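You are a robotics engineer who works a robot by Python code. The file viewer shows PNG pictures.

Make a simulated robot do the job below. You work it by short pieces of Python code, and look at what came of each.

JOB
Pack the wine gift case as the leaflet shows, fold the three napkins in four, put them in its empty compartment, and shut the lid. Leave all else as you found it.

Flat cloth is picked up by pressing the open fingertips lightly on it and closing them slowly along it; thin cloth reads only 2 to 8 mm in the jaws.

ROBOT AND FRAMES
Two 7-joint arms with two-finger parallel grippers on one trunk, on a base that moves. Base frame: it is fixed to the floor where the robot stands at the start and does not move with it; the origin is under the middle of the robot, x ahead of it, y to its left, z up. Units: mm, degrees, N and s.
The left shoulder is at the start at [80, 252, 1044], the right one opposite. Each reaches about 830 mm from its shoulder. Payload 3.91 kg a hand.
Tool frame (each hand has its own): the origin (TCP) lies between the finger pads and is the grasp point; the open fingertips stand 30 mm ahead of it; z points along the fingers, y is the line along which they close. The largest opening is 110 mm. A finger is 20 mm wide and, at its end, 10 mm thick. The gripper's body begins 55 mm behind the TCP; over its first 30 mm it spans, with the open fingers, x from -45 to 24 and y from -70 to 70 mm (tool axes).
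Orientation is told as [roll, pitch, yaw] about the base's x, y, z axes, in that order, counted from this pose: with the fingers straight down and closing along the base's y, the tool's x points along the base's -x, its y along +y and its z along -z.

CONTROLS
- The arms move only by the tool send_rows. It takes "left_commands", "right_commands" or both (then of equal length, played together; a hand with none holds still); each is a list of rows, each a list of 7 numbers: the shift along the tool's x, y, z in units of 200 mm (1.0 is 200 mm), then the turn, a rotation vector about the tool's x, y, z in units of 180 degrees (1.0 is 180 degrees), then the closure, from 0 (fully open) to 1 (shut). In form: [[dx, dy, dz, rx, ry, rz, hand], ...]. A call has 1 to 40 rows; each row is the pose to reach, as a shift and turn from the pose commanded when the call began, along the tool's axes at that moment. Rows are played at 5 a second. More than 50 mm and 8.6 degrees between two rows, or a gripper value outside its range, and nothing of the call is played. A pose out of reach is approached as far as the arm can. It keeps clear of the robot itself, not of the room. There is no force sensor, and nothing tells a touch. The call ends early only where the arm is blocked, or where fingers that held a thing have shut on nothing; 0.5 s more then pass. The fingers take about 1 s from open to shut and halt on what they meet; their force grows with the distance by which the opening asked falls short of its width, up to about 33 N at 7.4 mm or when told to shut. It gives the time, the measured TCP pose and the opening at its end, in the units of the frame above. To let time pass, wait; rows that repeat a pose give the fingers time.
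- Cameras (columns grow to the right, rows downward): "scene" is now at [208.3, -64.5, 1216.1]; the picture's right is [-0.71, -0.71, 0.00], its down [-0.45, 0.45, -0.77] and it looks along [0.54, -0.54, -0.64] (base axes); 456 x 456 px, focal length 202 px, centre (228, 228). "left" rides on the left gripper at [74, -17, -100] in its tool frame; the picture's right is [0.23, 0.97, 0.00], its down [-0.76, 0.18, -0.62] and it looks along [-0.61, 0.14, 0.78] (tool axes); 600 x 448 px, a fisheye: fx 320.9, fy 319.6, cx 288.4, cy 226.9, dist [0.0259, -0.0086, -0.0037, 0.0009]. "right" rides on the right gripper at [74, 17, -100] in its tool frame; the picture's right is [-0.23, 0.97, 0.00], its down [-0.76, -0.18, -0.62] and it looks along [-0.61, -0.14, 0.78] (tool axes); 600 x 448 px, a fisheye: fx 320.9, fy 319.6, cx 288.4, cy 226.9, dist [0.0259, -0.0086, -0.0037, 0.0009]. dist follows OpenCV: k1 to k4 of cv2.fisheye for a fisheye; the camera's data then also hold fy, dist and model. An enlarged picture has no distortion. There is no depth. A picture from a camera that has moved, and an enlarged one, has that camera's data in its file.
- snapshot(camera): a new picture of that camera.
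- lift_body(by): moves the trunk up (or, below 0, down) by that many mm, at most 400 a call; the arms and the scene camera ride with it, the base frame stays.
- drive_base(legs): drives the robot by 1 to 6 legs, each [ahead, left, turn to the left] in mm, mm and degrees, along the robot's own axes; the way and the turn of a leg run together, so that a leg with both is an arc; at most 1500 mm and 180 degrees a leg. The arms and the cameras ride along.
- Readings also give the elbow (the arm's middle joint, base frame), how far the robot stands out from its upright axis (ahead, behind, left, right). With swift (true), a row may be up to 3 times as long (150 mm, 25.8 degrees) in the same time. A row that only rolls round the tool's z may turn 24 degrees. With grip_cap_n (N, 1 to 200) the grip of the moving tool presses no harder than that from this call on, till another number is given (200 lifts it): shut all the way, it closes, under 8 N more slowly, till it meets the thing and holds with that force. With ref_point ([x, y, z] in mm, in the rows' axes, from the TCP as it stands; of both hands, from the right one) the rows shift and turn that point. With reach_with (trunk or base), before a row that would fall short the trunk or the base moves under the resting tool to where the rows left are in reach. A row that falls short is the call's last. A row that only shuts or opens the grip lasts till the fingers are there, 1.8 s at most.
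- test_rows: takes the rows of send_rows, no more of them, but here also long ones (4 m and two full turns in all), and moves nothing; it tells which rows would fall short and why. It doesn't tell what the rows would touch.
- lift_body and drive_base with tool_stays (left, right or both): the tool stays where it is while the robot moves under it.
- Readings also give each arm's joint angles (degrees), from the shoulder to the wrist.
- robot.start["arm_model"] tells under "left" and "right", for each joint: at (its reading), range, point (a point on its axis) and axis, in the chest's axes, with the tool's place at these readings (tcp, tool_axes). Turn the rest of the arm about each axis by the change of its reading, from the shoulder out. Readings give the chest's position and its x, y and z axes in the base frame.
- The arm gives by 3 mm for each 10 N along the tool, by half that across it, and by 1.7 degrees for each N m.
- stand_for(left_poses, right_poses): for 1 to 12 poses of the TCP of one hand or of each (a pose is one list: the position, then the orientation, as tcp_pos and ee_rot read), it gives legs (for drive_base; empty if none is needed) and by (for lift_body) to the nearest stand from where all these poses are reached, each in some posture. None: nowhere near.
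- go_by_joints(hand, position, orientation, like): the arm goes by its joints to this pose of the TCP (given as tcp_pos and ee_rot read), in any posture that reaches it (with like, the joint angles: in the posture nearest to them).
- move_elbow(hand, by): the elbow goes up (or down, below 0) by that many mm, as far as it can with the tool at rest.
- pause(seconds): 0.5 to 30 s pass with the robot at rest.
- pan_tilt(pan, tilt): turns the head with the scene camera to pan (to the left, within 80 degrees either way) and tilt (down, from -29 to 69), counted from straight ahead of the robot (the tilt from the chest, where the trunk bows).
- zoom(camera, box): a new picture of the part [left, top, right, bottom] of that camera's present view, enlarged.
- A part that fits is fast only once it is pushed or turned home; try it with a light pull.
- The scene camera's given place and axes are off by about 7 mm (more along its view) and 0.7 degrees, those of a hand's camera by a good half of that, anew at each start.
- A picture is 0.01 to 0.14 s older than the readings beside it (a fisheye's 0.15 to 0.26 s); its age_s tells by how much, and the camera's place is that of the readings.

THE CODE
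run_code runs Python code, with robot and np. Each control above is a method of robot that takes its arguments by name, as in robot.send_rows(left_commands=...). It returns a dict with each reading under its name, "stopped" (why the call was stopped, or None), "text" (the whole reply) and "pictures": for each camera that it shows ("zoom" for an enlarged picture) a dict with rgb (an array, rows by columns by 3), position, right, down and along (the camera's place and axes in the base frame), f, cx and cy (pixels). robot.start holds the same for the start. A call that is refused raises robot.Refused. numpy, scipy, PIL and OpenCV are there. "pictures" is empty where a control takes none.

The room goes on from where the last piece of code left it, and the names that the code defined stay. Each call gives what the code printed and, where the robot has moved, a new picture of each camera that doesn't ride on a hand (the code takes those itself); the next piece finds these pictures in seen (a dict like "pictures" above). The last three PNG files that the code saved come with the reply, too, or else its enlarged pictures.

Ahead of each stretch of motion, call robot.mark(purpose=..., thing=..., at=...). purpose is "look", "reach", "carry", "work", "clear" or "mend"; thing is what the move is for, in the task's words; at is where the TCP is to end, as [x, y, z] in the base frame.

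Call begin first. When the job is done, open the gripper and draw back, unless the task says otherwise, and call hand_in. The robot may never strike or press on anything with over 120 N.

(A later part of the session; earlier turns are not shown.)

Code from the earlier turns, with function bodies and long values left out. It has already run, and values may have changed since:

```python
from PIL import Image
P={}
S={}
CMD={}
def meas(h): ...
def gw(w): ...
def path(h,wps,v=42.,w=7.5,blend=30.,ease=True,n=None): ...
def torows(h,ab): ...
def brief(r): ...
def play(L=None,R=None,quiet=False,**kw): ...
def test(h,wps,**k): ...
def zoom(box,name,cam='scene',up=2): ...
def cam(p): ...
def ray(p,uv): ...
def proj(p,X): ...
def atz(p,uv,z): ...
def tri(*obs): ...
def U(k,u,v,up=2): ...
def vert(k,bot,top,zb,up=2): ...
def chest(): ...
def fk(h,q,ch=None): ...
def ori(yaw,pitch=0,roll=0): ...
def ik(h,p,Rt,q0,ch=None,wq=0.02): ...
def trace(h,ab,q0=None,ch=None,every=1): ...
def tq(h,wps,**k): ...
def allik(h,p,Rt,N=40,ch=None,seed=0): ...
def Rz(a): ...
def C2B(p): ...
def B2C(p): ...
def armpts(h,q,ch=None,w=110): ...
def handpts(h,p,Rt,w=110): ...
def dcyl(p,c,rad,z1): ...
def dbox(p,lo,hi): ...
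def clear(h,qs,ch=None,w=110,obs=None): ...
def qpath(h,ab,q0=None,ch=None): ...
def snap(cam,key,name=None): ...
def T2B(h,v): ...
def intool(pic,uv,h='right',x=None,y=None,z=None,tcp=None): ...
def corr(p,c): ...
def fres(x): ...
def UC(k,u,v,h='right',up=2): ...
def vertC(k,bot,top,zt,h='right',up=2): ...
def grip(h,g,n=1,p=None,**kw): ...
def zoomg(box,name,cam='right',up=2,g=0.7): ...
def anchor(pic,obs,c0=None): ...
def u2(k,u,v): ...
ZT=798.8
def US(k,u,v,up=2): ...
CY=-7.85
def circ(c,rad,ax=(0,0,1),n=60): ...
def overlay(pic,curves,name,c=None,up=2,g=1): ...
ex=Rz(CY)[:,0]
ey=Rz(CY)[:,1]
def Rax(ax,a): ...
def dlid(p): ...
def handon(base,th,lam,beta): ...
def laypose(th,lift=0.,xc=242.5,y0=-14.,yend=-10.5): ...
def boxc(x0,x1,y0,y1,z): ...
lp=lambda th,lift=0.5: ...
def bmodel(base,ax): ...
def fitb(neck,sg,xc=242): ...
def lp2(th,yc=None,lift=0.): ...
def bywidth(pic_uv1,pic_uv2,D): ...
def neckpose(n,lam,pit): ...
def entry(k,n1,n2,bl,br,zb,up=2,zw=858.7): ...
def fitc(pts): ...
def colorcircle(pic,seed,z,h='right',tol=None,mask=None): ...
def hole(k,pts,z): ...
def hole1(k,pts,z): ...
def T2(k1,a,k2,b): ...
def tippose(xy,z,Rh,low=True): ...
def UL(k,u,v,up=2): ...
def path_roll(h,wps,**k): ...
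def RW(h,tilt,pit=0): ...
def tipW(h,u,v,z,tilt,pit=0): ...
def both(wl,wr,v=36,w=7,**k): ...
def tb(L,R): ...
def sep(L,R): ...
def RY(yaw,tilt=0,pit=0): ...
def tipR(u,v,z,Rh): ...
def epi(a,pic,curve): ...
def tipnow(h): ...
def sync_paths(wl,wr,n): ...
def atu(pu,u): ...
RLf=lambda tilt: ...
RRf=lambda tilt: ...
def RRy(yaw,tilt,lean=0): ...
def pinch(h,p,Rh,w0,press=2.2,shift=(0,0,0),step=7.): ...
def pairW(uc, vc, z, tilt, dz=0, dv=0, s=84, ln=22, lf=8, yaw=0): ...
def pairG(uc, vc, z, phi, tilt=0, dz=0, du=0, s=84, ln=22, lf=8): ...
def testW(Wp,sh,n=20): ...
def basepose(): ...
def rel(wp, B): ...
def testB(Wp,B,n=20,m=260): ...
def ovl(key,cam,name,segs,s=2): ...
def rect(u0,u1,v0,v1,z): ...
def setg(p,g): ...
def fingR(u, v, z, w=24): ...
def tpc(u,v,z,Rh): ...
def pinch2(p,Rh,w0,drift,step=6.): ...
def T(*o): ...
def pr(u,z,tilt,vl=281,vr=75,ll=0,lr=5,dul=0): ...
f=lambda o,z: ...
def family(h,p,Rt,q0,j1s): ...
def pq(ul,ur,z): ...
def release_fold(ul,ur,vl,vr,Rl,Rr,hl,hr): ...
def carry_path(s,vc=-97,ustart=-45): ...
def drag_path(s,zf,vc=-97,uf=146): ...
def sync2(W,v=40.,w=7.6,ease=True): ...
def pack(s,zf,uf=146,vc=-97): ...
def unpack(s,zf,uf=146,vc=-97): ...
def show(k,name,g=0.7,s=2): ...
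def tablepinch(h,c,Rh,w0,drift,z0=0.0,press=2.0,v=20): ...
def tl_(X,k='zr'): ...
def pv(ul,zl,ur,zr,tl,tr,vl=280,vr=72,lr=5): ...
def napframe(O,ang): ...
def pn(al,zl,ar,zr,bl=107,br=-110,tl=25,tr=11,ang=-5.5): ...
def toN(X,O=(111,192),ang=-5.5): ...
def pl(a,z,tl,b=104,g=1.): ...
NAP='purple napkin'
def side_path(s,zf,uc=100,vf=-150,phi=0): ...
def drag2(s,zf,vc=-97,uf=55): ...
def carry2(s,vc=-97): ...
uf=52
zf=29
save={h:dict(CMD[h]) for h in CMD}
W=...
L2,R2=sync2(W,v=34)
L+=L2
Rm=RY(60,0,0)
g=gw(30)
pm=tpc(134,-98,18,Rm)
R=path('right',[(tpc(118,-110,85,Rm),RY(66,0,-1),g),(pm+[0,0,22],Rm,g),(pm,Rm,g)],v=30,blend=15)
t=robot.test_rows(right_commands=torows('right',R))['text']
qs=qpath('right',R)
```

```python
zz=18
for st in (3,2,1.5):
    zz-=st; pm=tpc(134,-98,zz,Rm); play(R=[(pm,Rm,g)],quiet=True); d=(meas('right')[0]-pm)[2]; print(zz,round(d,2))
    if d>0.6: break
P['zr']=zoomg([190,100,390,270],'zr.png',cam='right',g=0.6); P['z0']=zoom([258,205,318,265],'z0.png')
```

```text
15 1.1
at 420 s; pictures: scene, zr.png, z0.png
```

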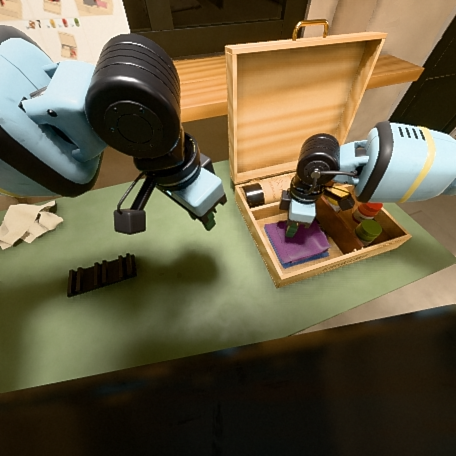

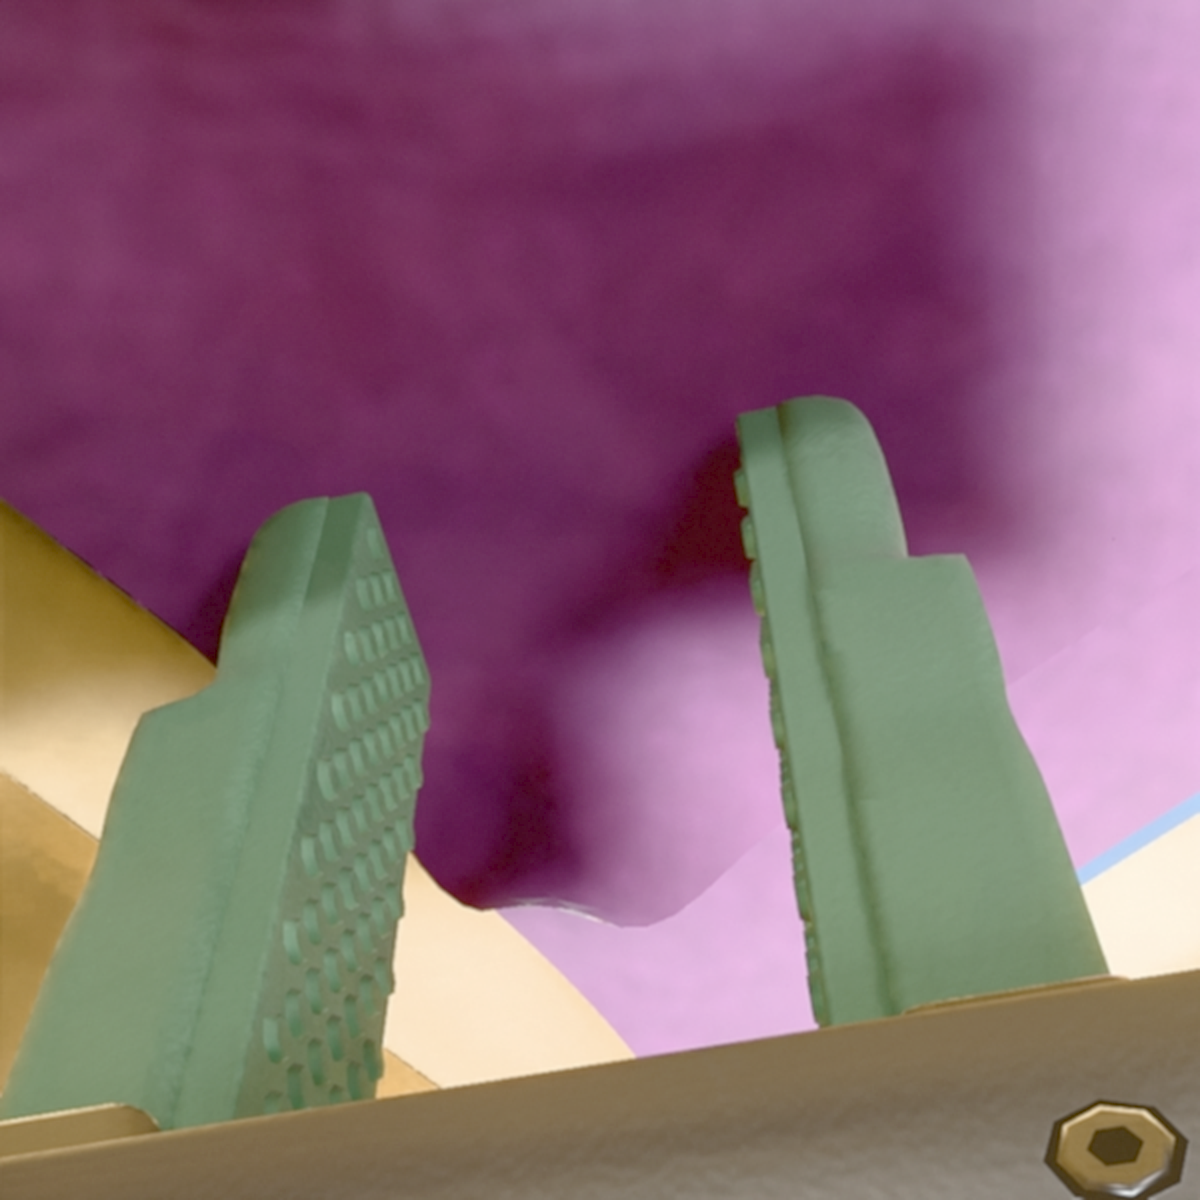

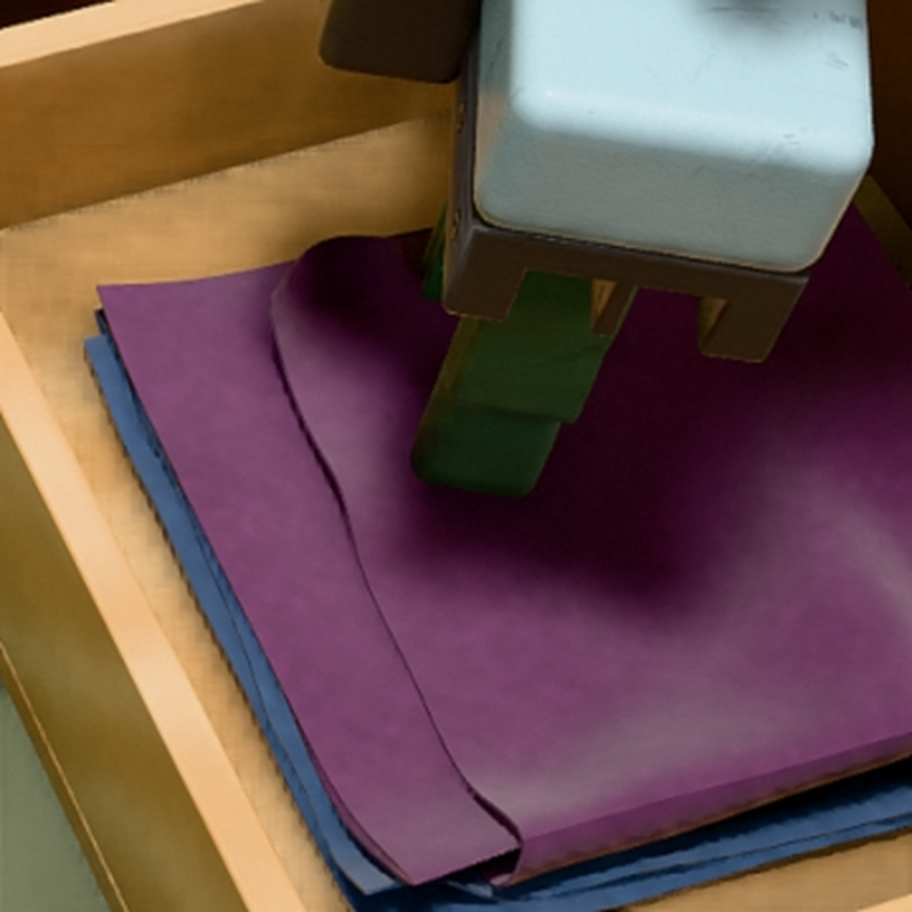

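```python
dd=-0.866*ex+0.5*ey
r=play(R=pinch2(pm+[0,0,0.3],Rm,30,dd,step=5.5))
P['zr']=zoomg([190,100,390,270],'zr.png',cam='right',g=0.6); P['z0']=zoom([258,205,318,265],'z0.png'); snap('left','l0'); ovl('l0','left','a.png',[])
```

```text
t=421.6 stopped=None
 left: [ 646.9 -200.4  998.2] [  0.  -12.  -67.7] w=26.0 q=[119.6  19.  -80.3 113.5  87.1 -90.   43. ] elb=[ 714.1  129.1 1134.1]
 right: [ 637.2 -431.9  845. ] [-0.2  0.1 52.2] w=0.0 q=[ 100.8   48.5  -83.2  109.9 -103.    88.2  172.4] elb=[ 397.9 -625.9 1052.1]
at 422 s; pictures: scene, zr.png, z0.png, a.png
```

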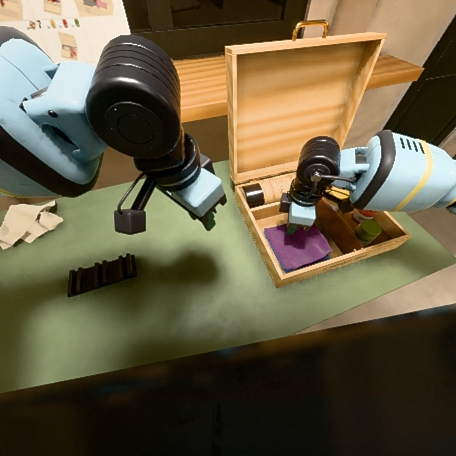

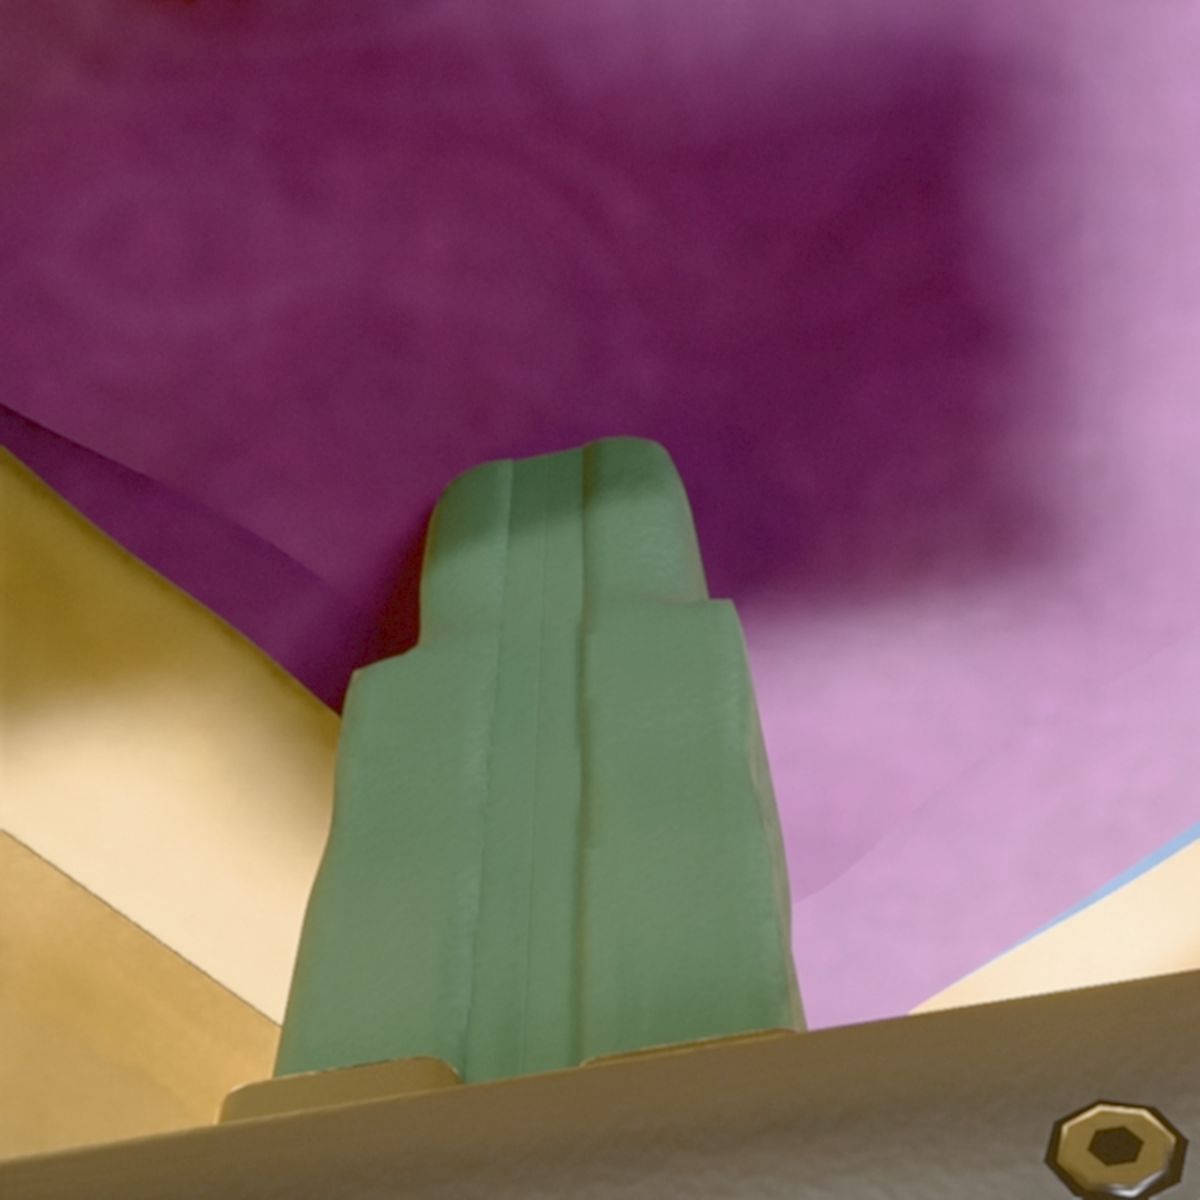

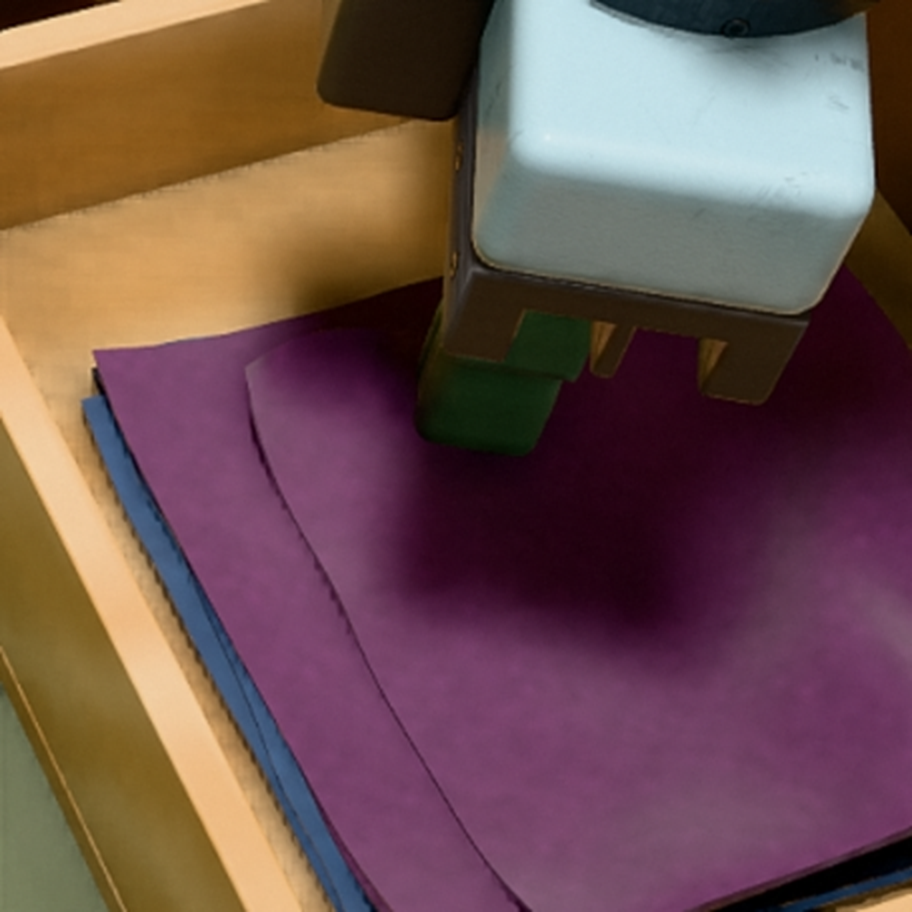

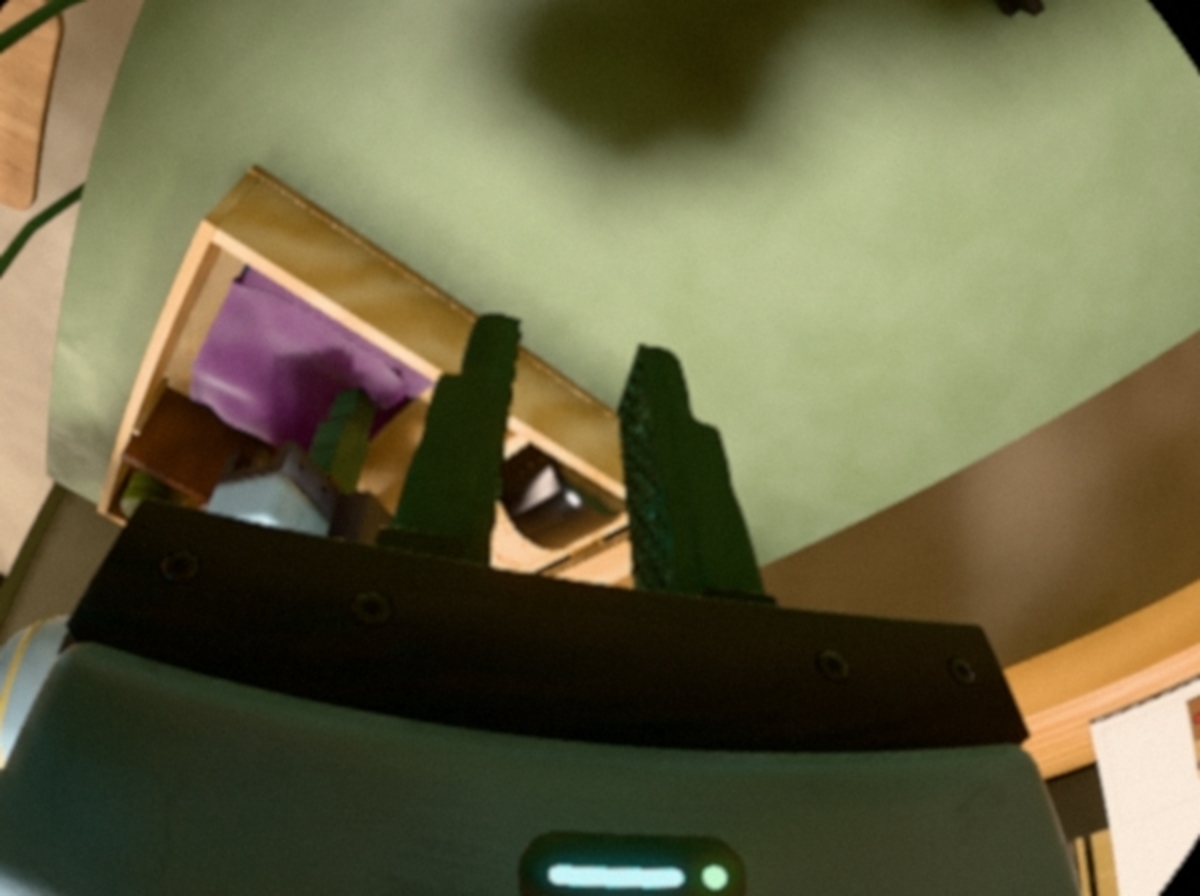

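```python
P['zl']=zoomg([170,160,230,220],'zl.png',cam='left',g=0.7); P['z1']=zoom([258,215,298,255],'z1.png'); P['z0']=zoom([250,190,360,300],'z0.png')
```

```text
at 422 s; pictures: zl.png, z1.png, z0.png
```

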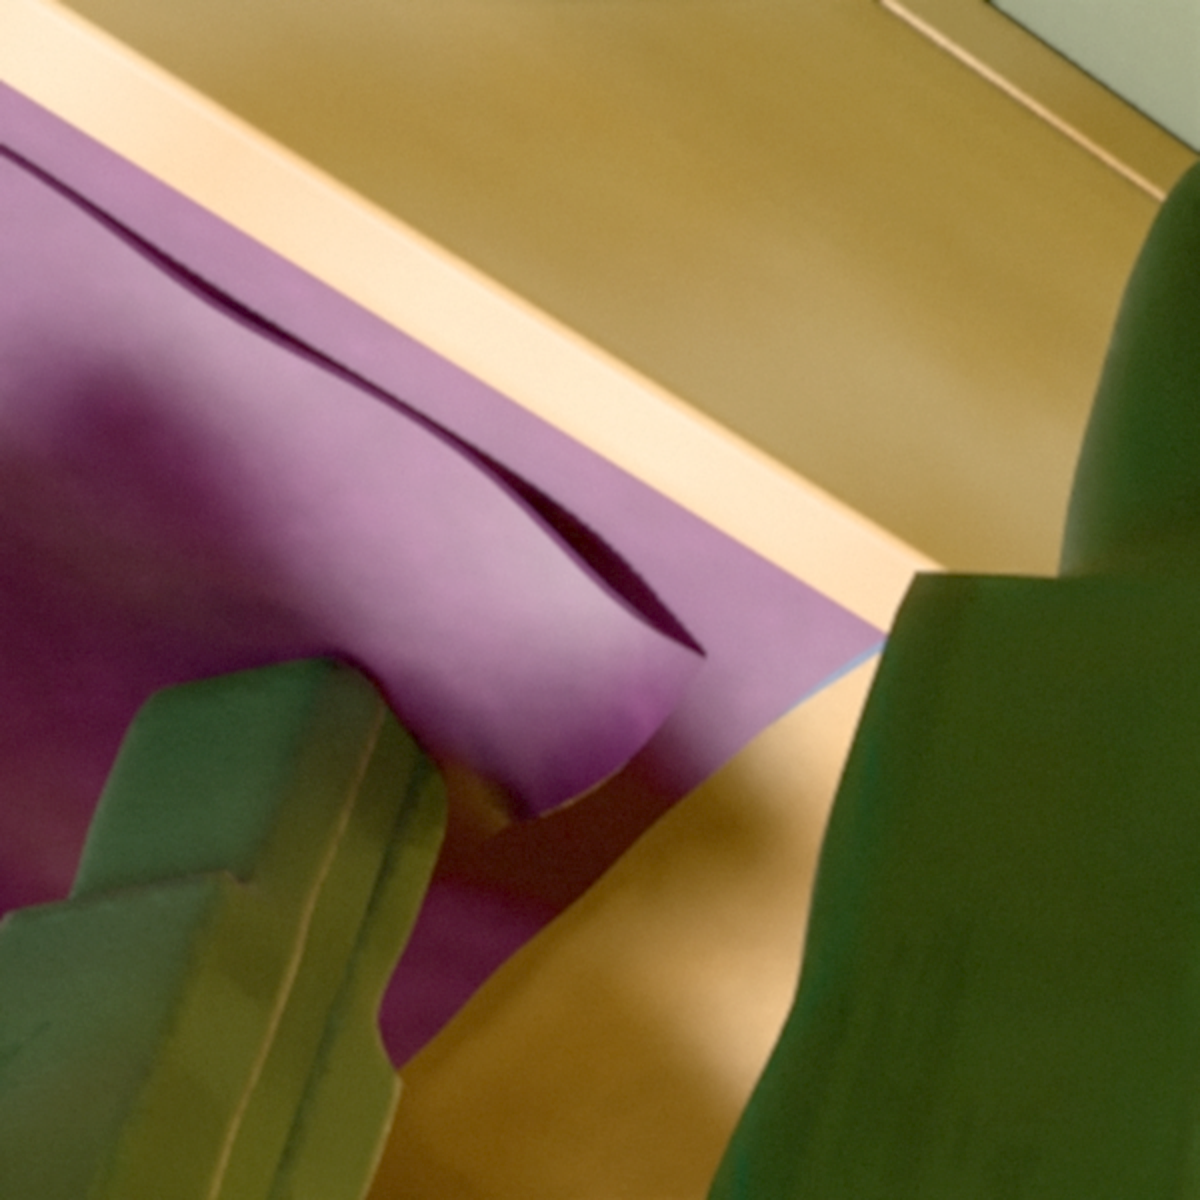

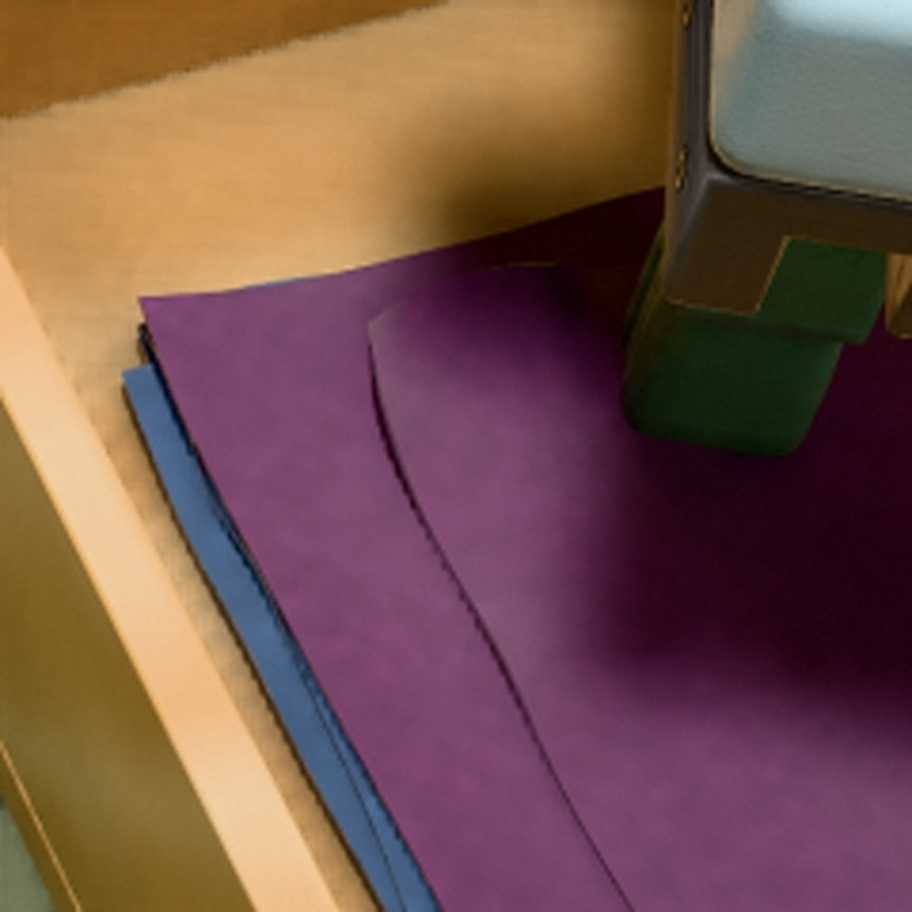

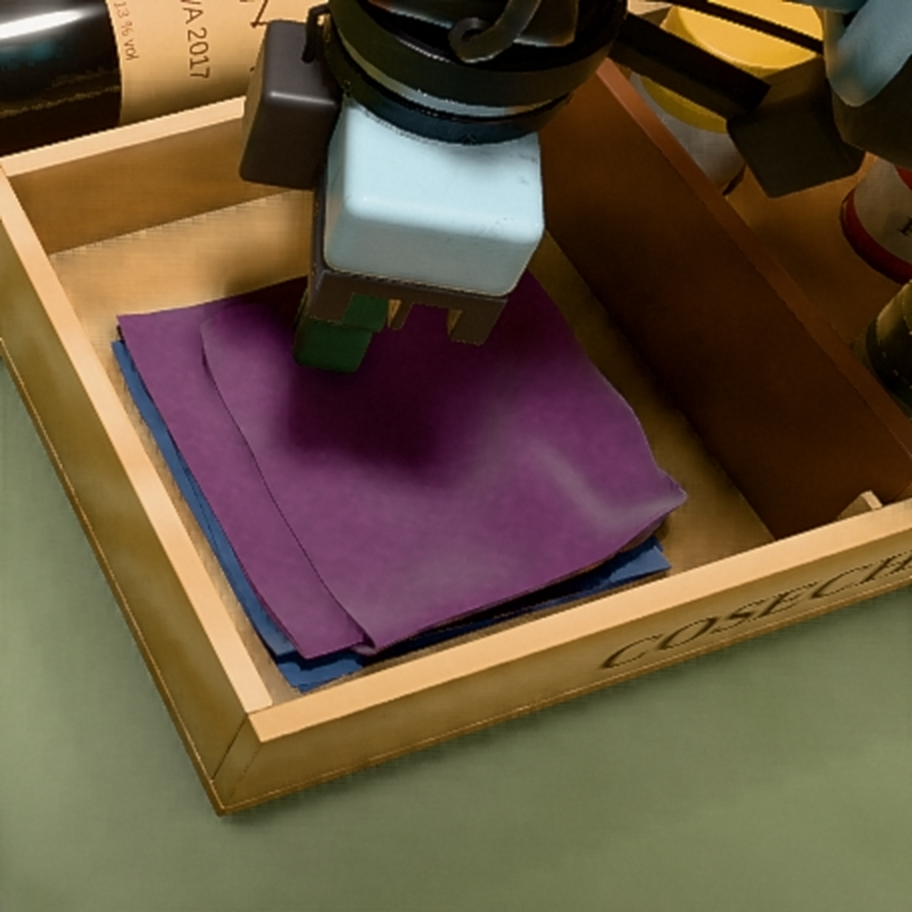

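```python
print(T(UL('zl',706,655),US('z1',370,330)), f(US('z1',140,298),21), f(US('z1',370,330),23))
print(T(UL('zl',530,818),US('z1',520,263)))
```

```text
(array([144.5, -61. ,  13.6]), array([2.3, 2.3])) [155.6 -34.9  21. ] [141.7 -57.9  23. ]
(array([139.5, -75.2,  27. ]), array([2.7, 2.7]))
at 422 s; pictures: none, as the robot has not moved
```

```python
im=Image.fromarray(P['n4']['rgb']); im.resize((im.width*2,im.height*2),Image.LANCZOS).save('n4.png')
P['w0']=zoom([0,190,70,260],'w0.png'); snap('left','l0')
print(P['n4']['position'],P['w0']['position'])
for nm,X in dict(w0=(927,266,799),w6=(1047,137,810),wa=(916,202,801),wb=(1028,273,807)).items(): print(nm,B2C(np.array(X,float)).round())
print(S['left_joint angles'])
```

```text
[ 439.9  -32.2 1275.6] [ 429.6 -147.7 1275.5]
w0 [320. 637.   0.]
w6 [457. 525.  11.]
wa [318. 572.   2.]
wb [420. 657.   8.]
[119.6, 19.0, -80.3, 113.5, 87.1, -90.0, 43.0]
at 422 s; pictures: n4.png, w0.png
```

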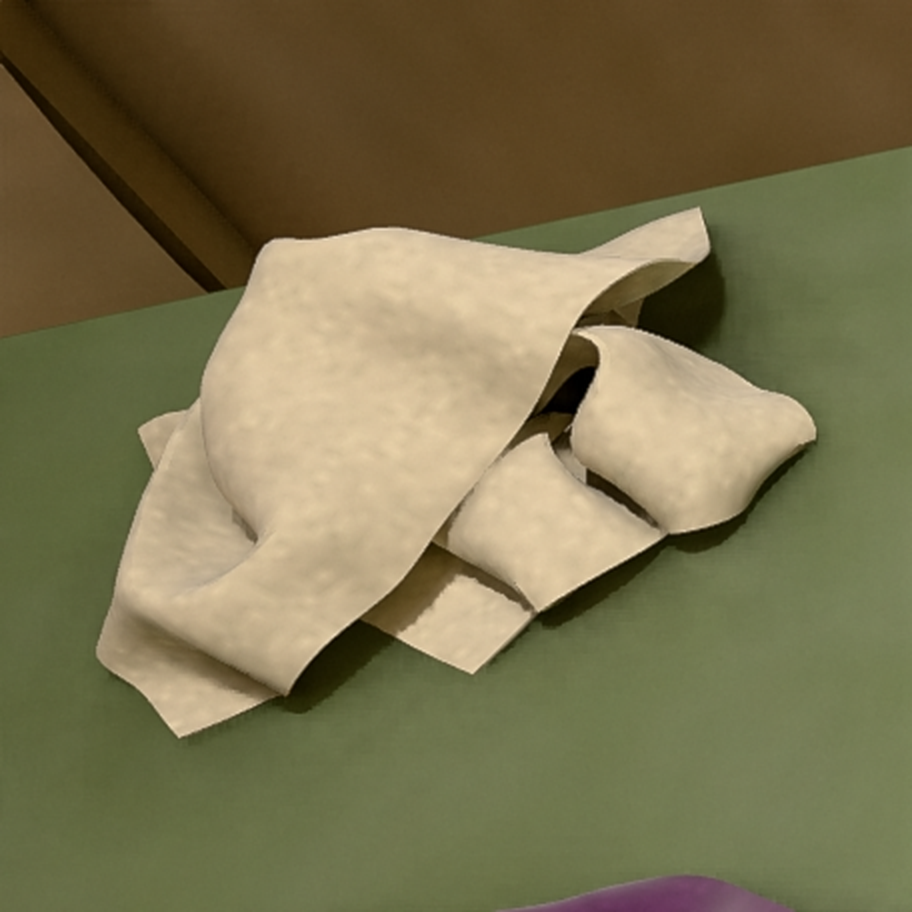

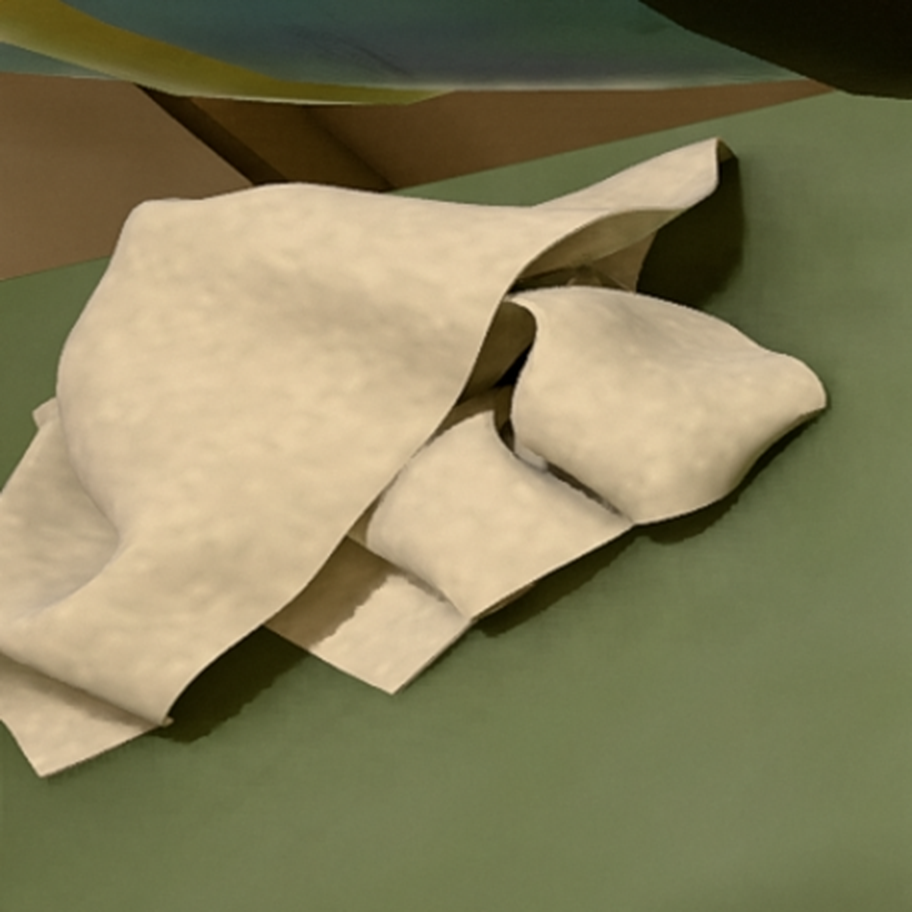

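```python
P['w1']=zoom([35,194,70,222],'w1.png')
im=Image.fromarray(P['n4']['rgb']).crop((250,80,400,230)).resize((900,900),Image.LANCZOS); im.save('n4c.png')
for nm,a,b in (('w6',(699,208),(717,139)),('valley',(706,257),(712,192)),('arch',(572,332),(505,293)),('w0',(179,737),(42,776)),('wa',(472,674),(395,692)),('z',(285,695),(168,720)),('bulge',(817,432),(826,400)),('peak',(268,240),(140,203)),('wb',(140,428),(34,412))):
    X,e=tri(US('n4',*a),US('w0',*b)); print(nm,X.round(),e.round(1))
```

```text
w6 [1045.  136.  811.] [0. 0.]
valley [1023.  136.  813.] [0.6 0.6]
arch [973. 156. 842.] [0.6 0.6]
w0 [926. 265. 800.] [0. 0.]
wa [919. 204. 798.] [0.2 0.2]
z [927. 242. 802.] [0.5 0.5]
bulge [958. 119. 804.] [0.1 0.1]
peak [1008.  209.  863.] [0.1 0.1]
wb [1021.  269.  811.] [0.1 0.1]
at 422 s; pictures: w1.png, n4c.png
```

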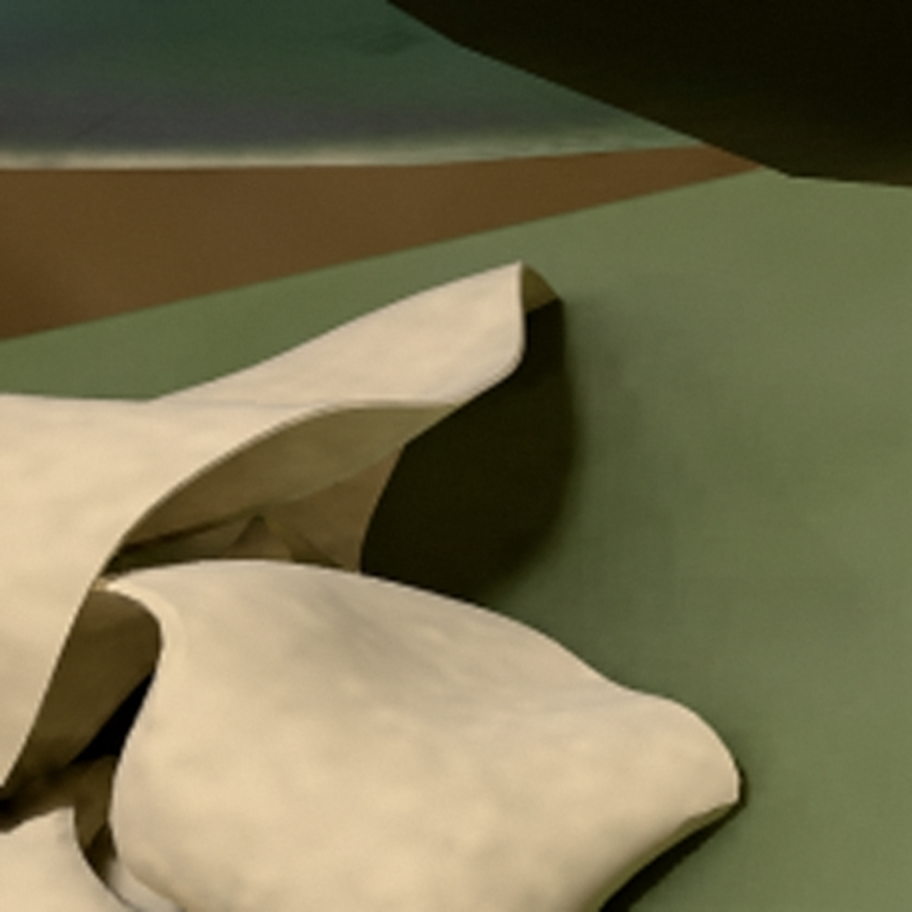

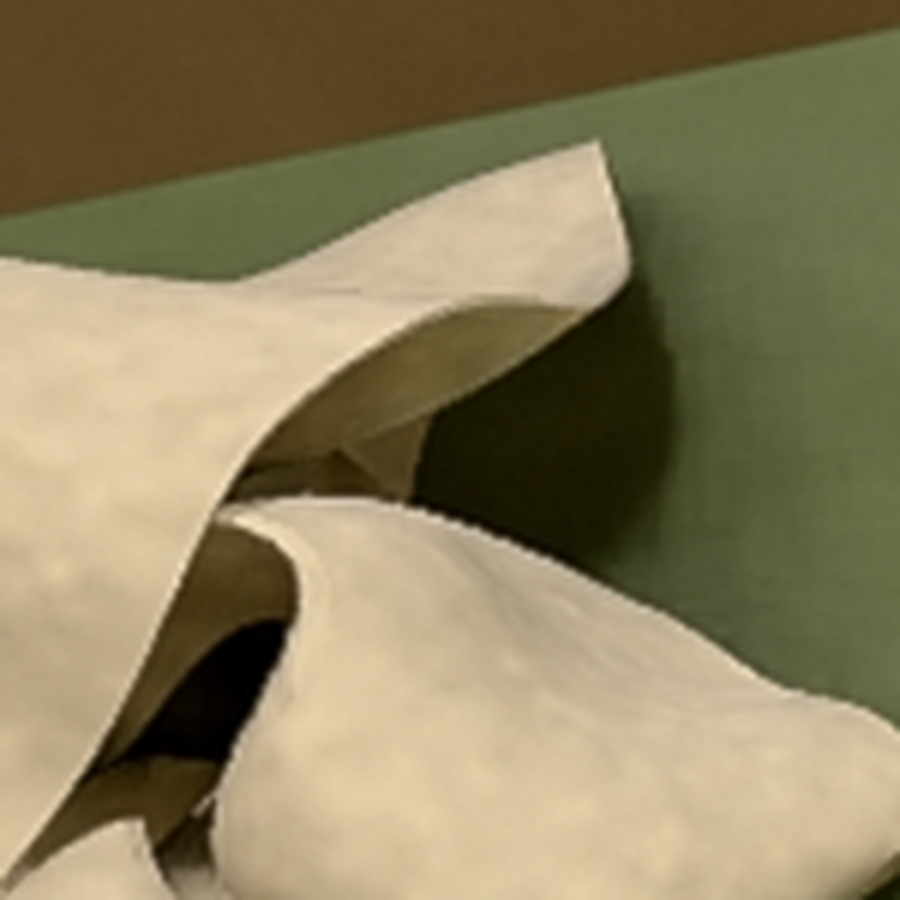

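```python
NAP='white napkin'
WP={k_:np.array(v_,float) for k_,v_ in dict(w6=(1045,136,811),w0=(926,265,800),wa=(919,204,798),peak=(1008,209,863),wb=(1021,269,811),bulge=(958,119,804)).items()}
def view(h,p,Rh,pts):
    c=np.array([74,-17 if h=='left' else 17,-100.]); sg=1 if h=='left' else -1
    rt=np.array([0.23*sg,0.97,0]); dn=np.array([-0.76,0.18*sg,-0.62]); al=np.array([-0.61,0.14*sg,0.78])
    for k_,X in pts.items():
        d=Rh.T@(X-p)-c; x,y,z=d@rt,d@dn,d@al; r_=np.hypot(x,y); th=np.arctan2(r_,z); print(k_,np.round([2*(288+320*th*x/r_),2*(227+320*th*y/r_)]),end='; ')
    print()
Rw=ori(-50,-12); pw=np.array([945,205,935.])-Rw[:,2]*30
view('left',pw,Rw,WP)
L=path('left',[(pw,Rw,gw(30))],v=42)
print(robot.test_rows(left_commands=torows('left',L))['text']); ql=qpath('left',L); print(np.round(ql[-1]))
Rwait=ori(CY+76,-80); wait=(*tipR(165,95,215,Rwait),gw(26))
R=path('right',[(CMD['right']['p']+[0,0,45],RY(70,0,0),1.0),(*tipR(135,-70,140,RY(85,0,-15)),gw(8)),(*tipR(150,10,200,RY(84,0,-48)),gw(20)),wait],v=36,blend=25)
print(len(L),len(R),robot.test_rows(right_commands=torows('right',R))['text']); qr=qpath('right',R); print([round(fk('right',q)[2][3][2]) for q in qr]); print(np.round(qr[-1])); clear('right',qr)
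```

```text
w6 [596. 378.]; w0 [692.  25.]; wa [549.  94.]; peak [695. 334.]; wb [820. 218.]; bulge [456. 271.]; 
every row is in reach
[114.  62. -78.  75.  90. -86. -21.]
14 15 every row is in reach
[1059, 1072, 1079, 1085, 1089, 1085, 1080, 1073, 1064, 1053, 1039, 1023, 1004, 990, 982]
[ 79.  47. -53. 114. -60.  39. 130.]
{'lid': (95, 'finger', 9), 'case': (-31, 'finger', 0), 'table': (29, 'finger', 0)}
at 422 s; pictures: scene
```

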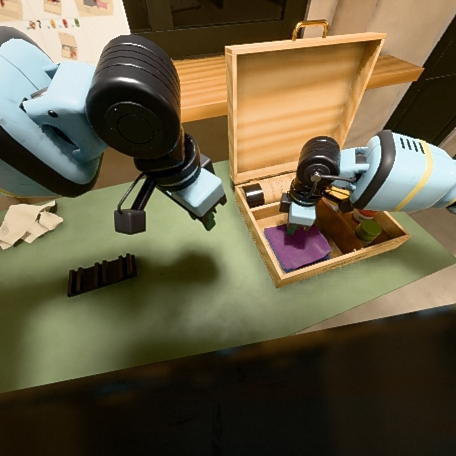

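```python
pw=np.array([936,222,935.])-Rw[:,2]*30
view('left',pw,Rw,WP)
L,R=both([(pw,Rw,gw(30))],[(CMD['right']['p']+[0,0,45],RY(72,0,0),1.0),(*tipR(130,-70,140,RY(92,0,-12)),gw(12)),(*tipR(138,-30,178,RY(92,0,-28)),gw(24))],v=42,w=7.5,blend=25)
t=tb(L,R); print(len(L),t)
robot.mark(purpose='reach',thing=NAP,at=[919,204,830])
if 'every row' in t: r=play(L=L,R=R)
snap('left','l0'); ovl('l0','left','a.png',[]); P['zl']=zoomg([190,0,430,220],'zl.png',cam='left',g=0.9); P['z0']=zoom([250,190,360,300],'z0.png')
```

```text
w6 [580. 402.]; w0 [667.  66.]; wa [530. 134.]; peak [668. 368.]; wb [794. 251.]; bulge [444. 301.]; 
14 every row is in reach
t=424.8 stopped=None
 left: [931.5 227.4 964.5] [  0.  -11.9 -50.1] w=29.1 q=[113.6  64.9 -77.7  77.   90.7 -86.4 -22. ] elb=[ 623.   373.  1112.9]
 right: [ 654.3 -383.3 1003.7] [ -0.1 -27.9  84.4] w=23.9 q=[106.8  49.7 -66.  106.8 -73.3  86.5 136.7] elb=[ 396.8 -633.1 1085.2]
at 425 s; pictures: scene, a.png, zl.png, z0.png
```

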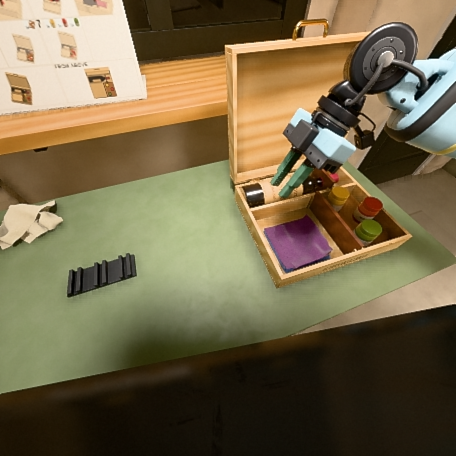

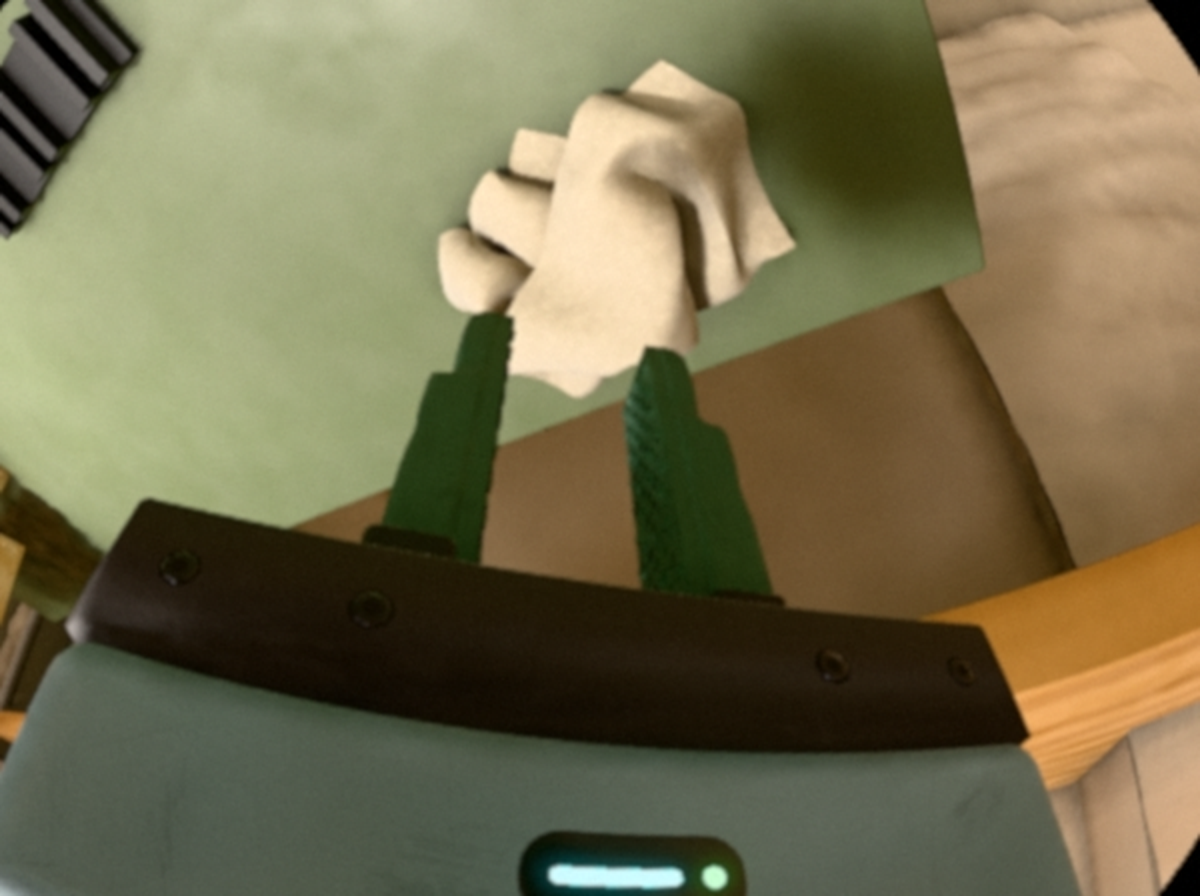

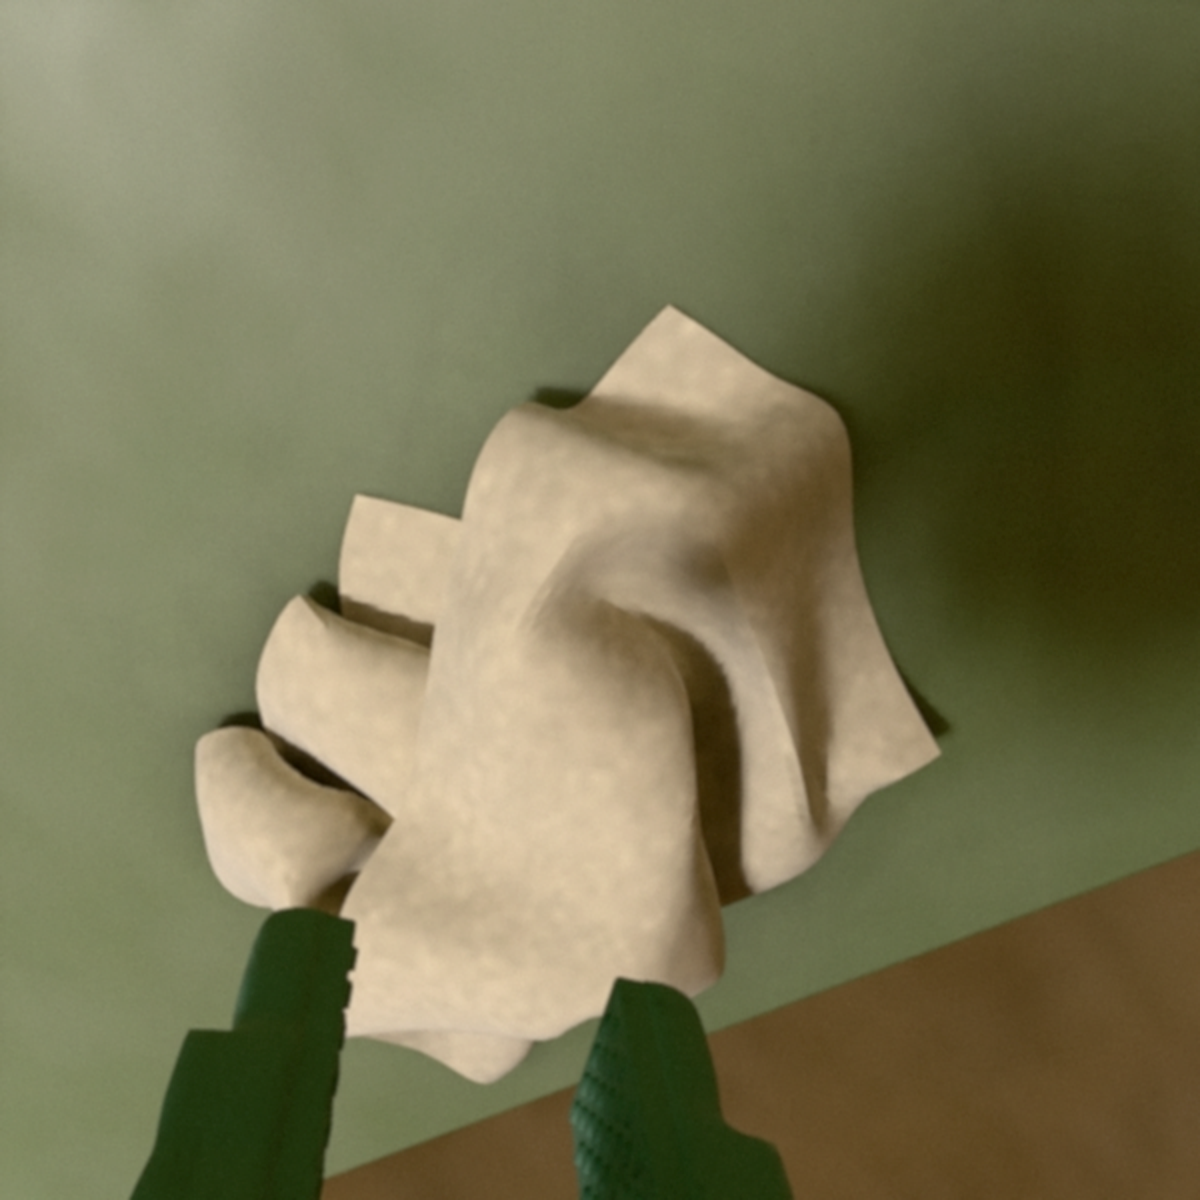

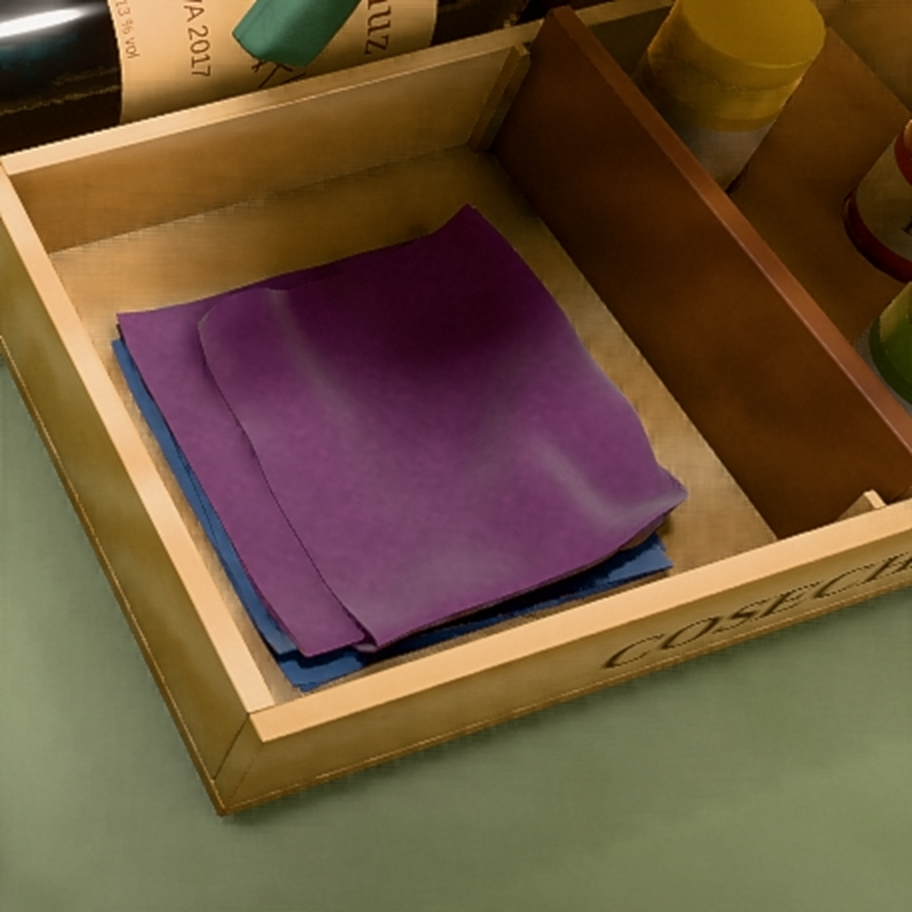

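```python
for nm,a,b in (('w0',(179,737),(669,304)),('bump',(98,655),(838,410)),('z',(285,695),(570,408)),('wa',(472,674),(356,494)),('wb',(140,428),(941,752)),('c2',(537,612),(300,596))):
    X,e=tri(US('n4',*a),UL('zl',*b)); print(nm,X.round(1),e.round(1))
for px in ((669,304),(590,398),(770,372),(835,408),(356,494),(461,520),(340,600)): print(px,atz(*UL('zl',*px),ZT+1).round())
P['zl2']=zoomg([285,15,385,105],'zl2.png',cam='left',g=1.0)
Image.fromarray(P['n4']['rgb']).crop((30,240,190,400)).resize((960,960),Image.LANCZOS).save('n4c.png')
```

```text
w0 [924.1 265.3 800.9] [1.2 1.2]
bump [953.6 280.6 804.8] [1.3 1.3]
z [927.3 243.4 800.3] [1.3 1.3]
wa [915.6 203.6 800. ] [1.3 1.3]
wb [1022.   270.5  809.2] [1.2 1.2]
c2 [921.3 185.2 807.1] [1.3 1.3]
(669, 304) [924. 266. 800.]
(590, 398) [927. 248. 800.]
(770, 372) [942. 275. 800.]
(835, 408) [954. 281. 800.]
(356, 494) [915. 205. 800.]
(461, 520) [930. 217. 800.]
(340, 600) [927. 189. 800.]
at 425 s; pictures: zl2.png, n4c.png
```

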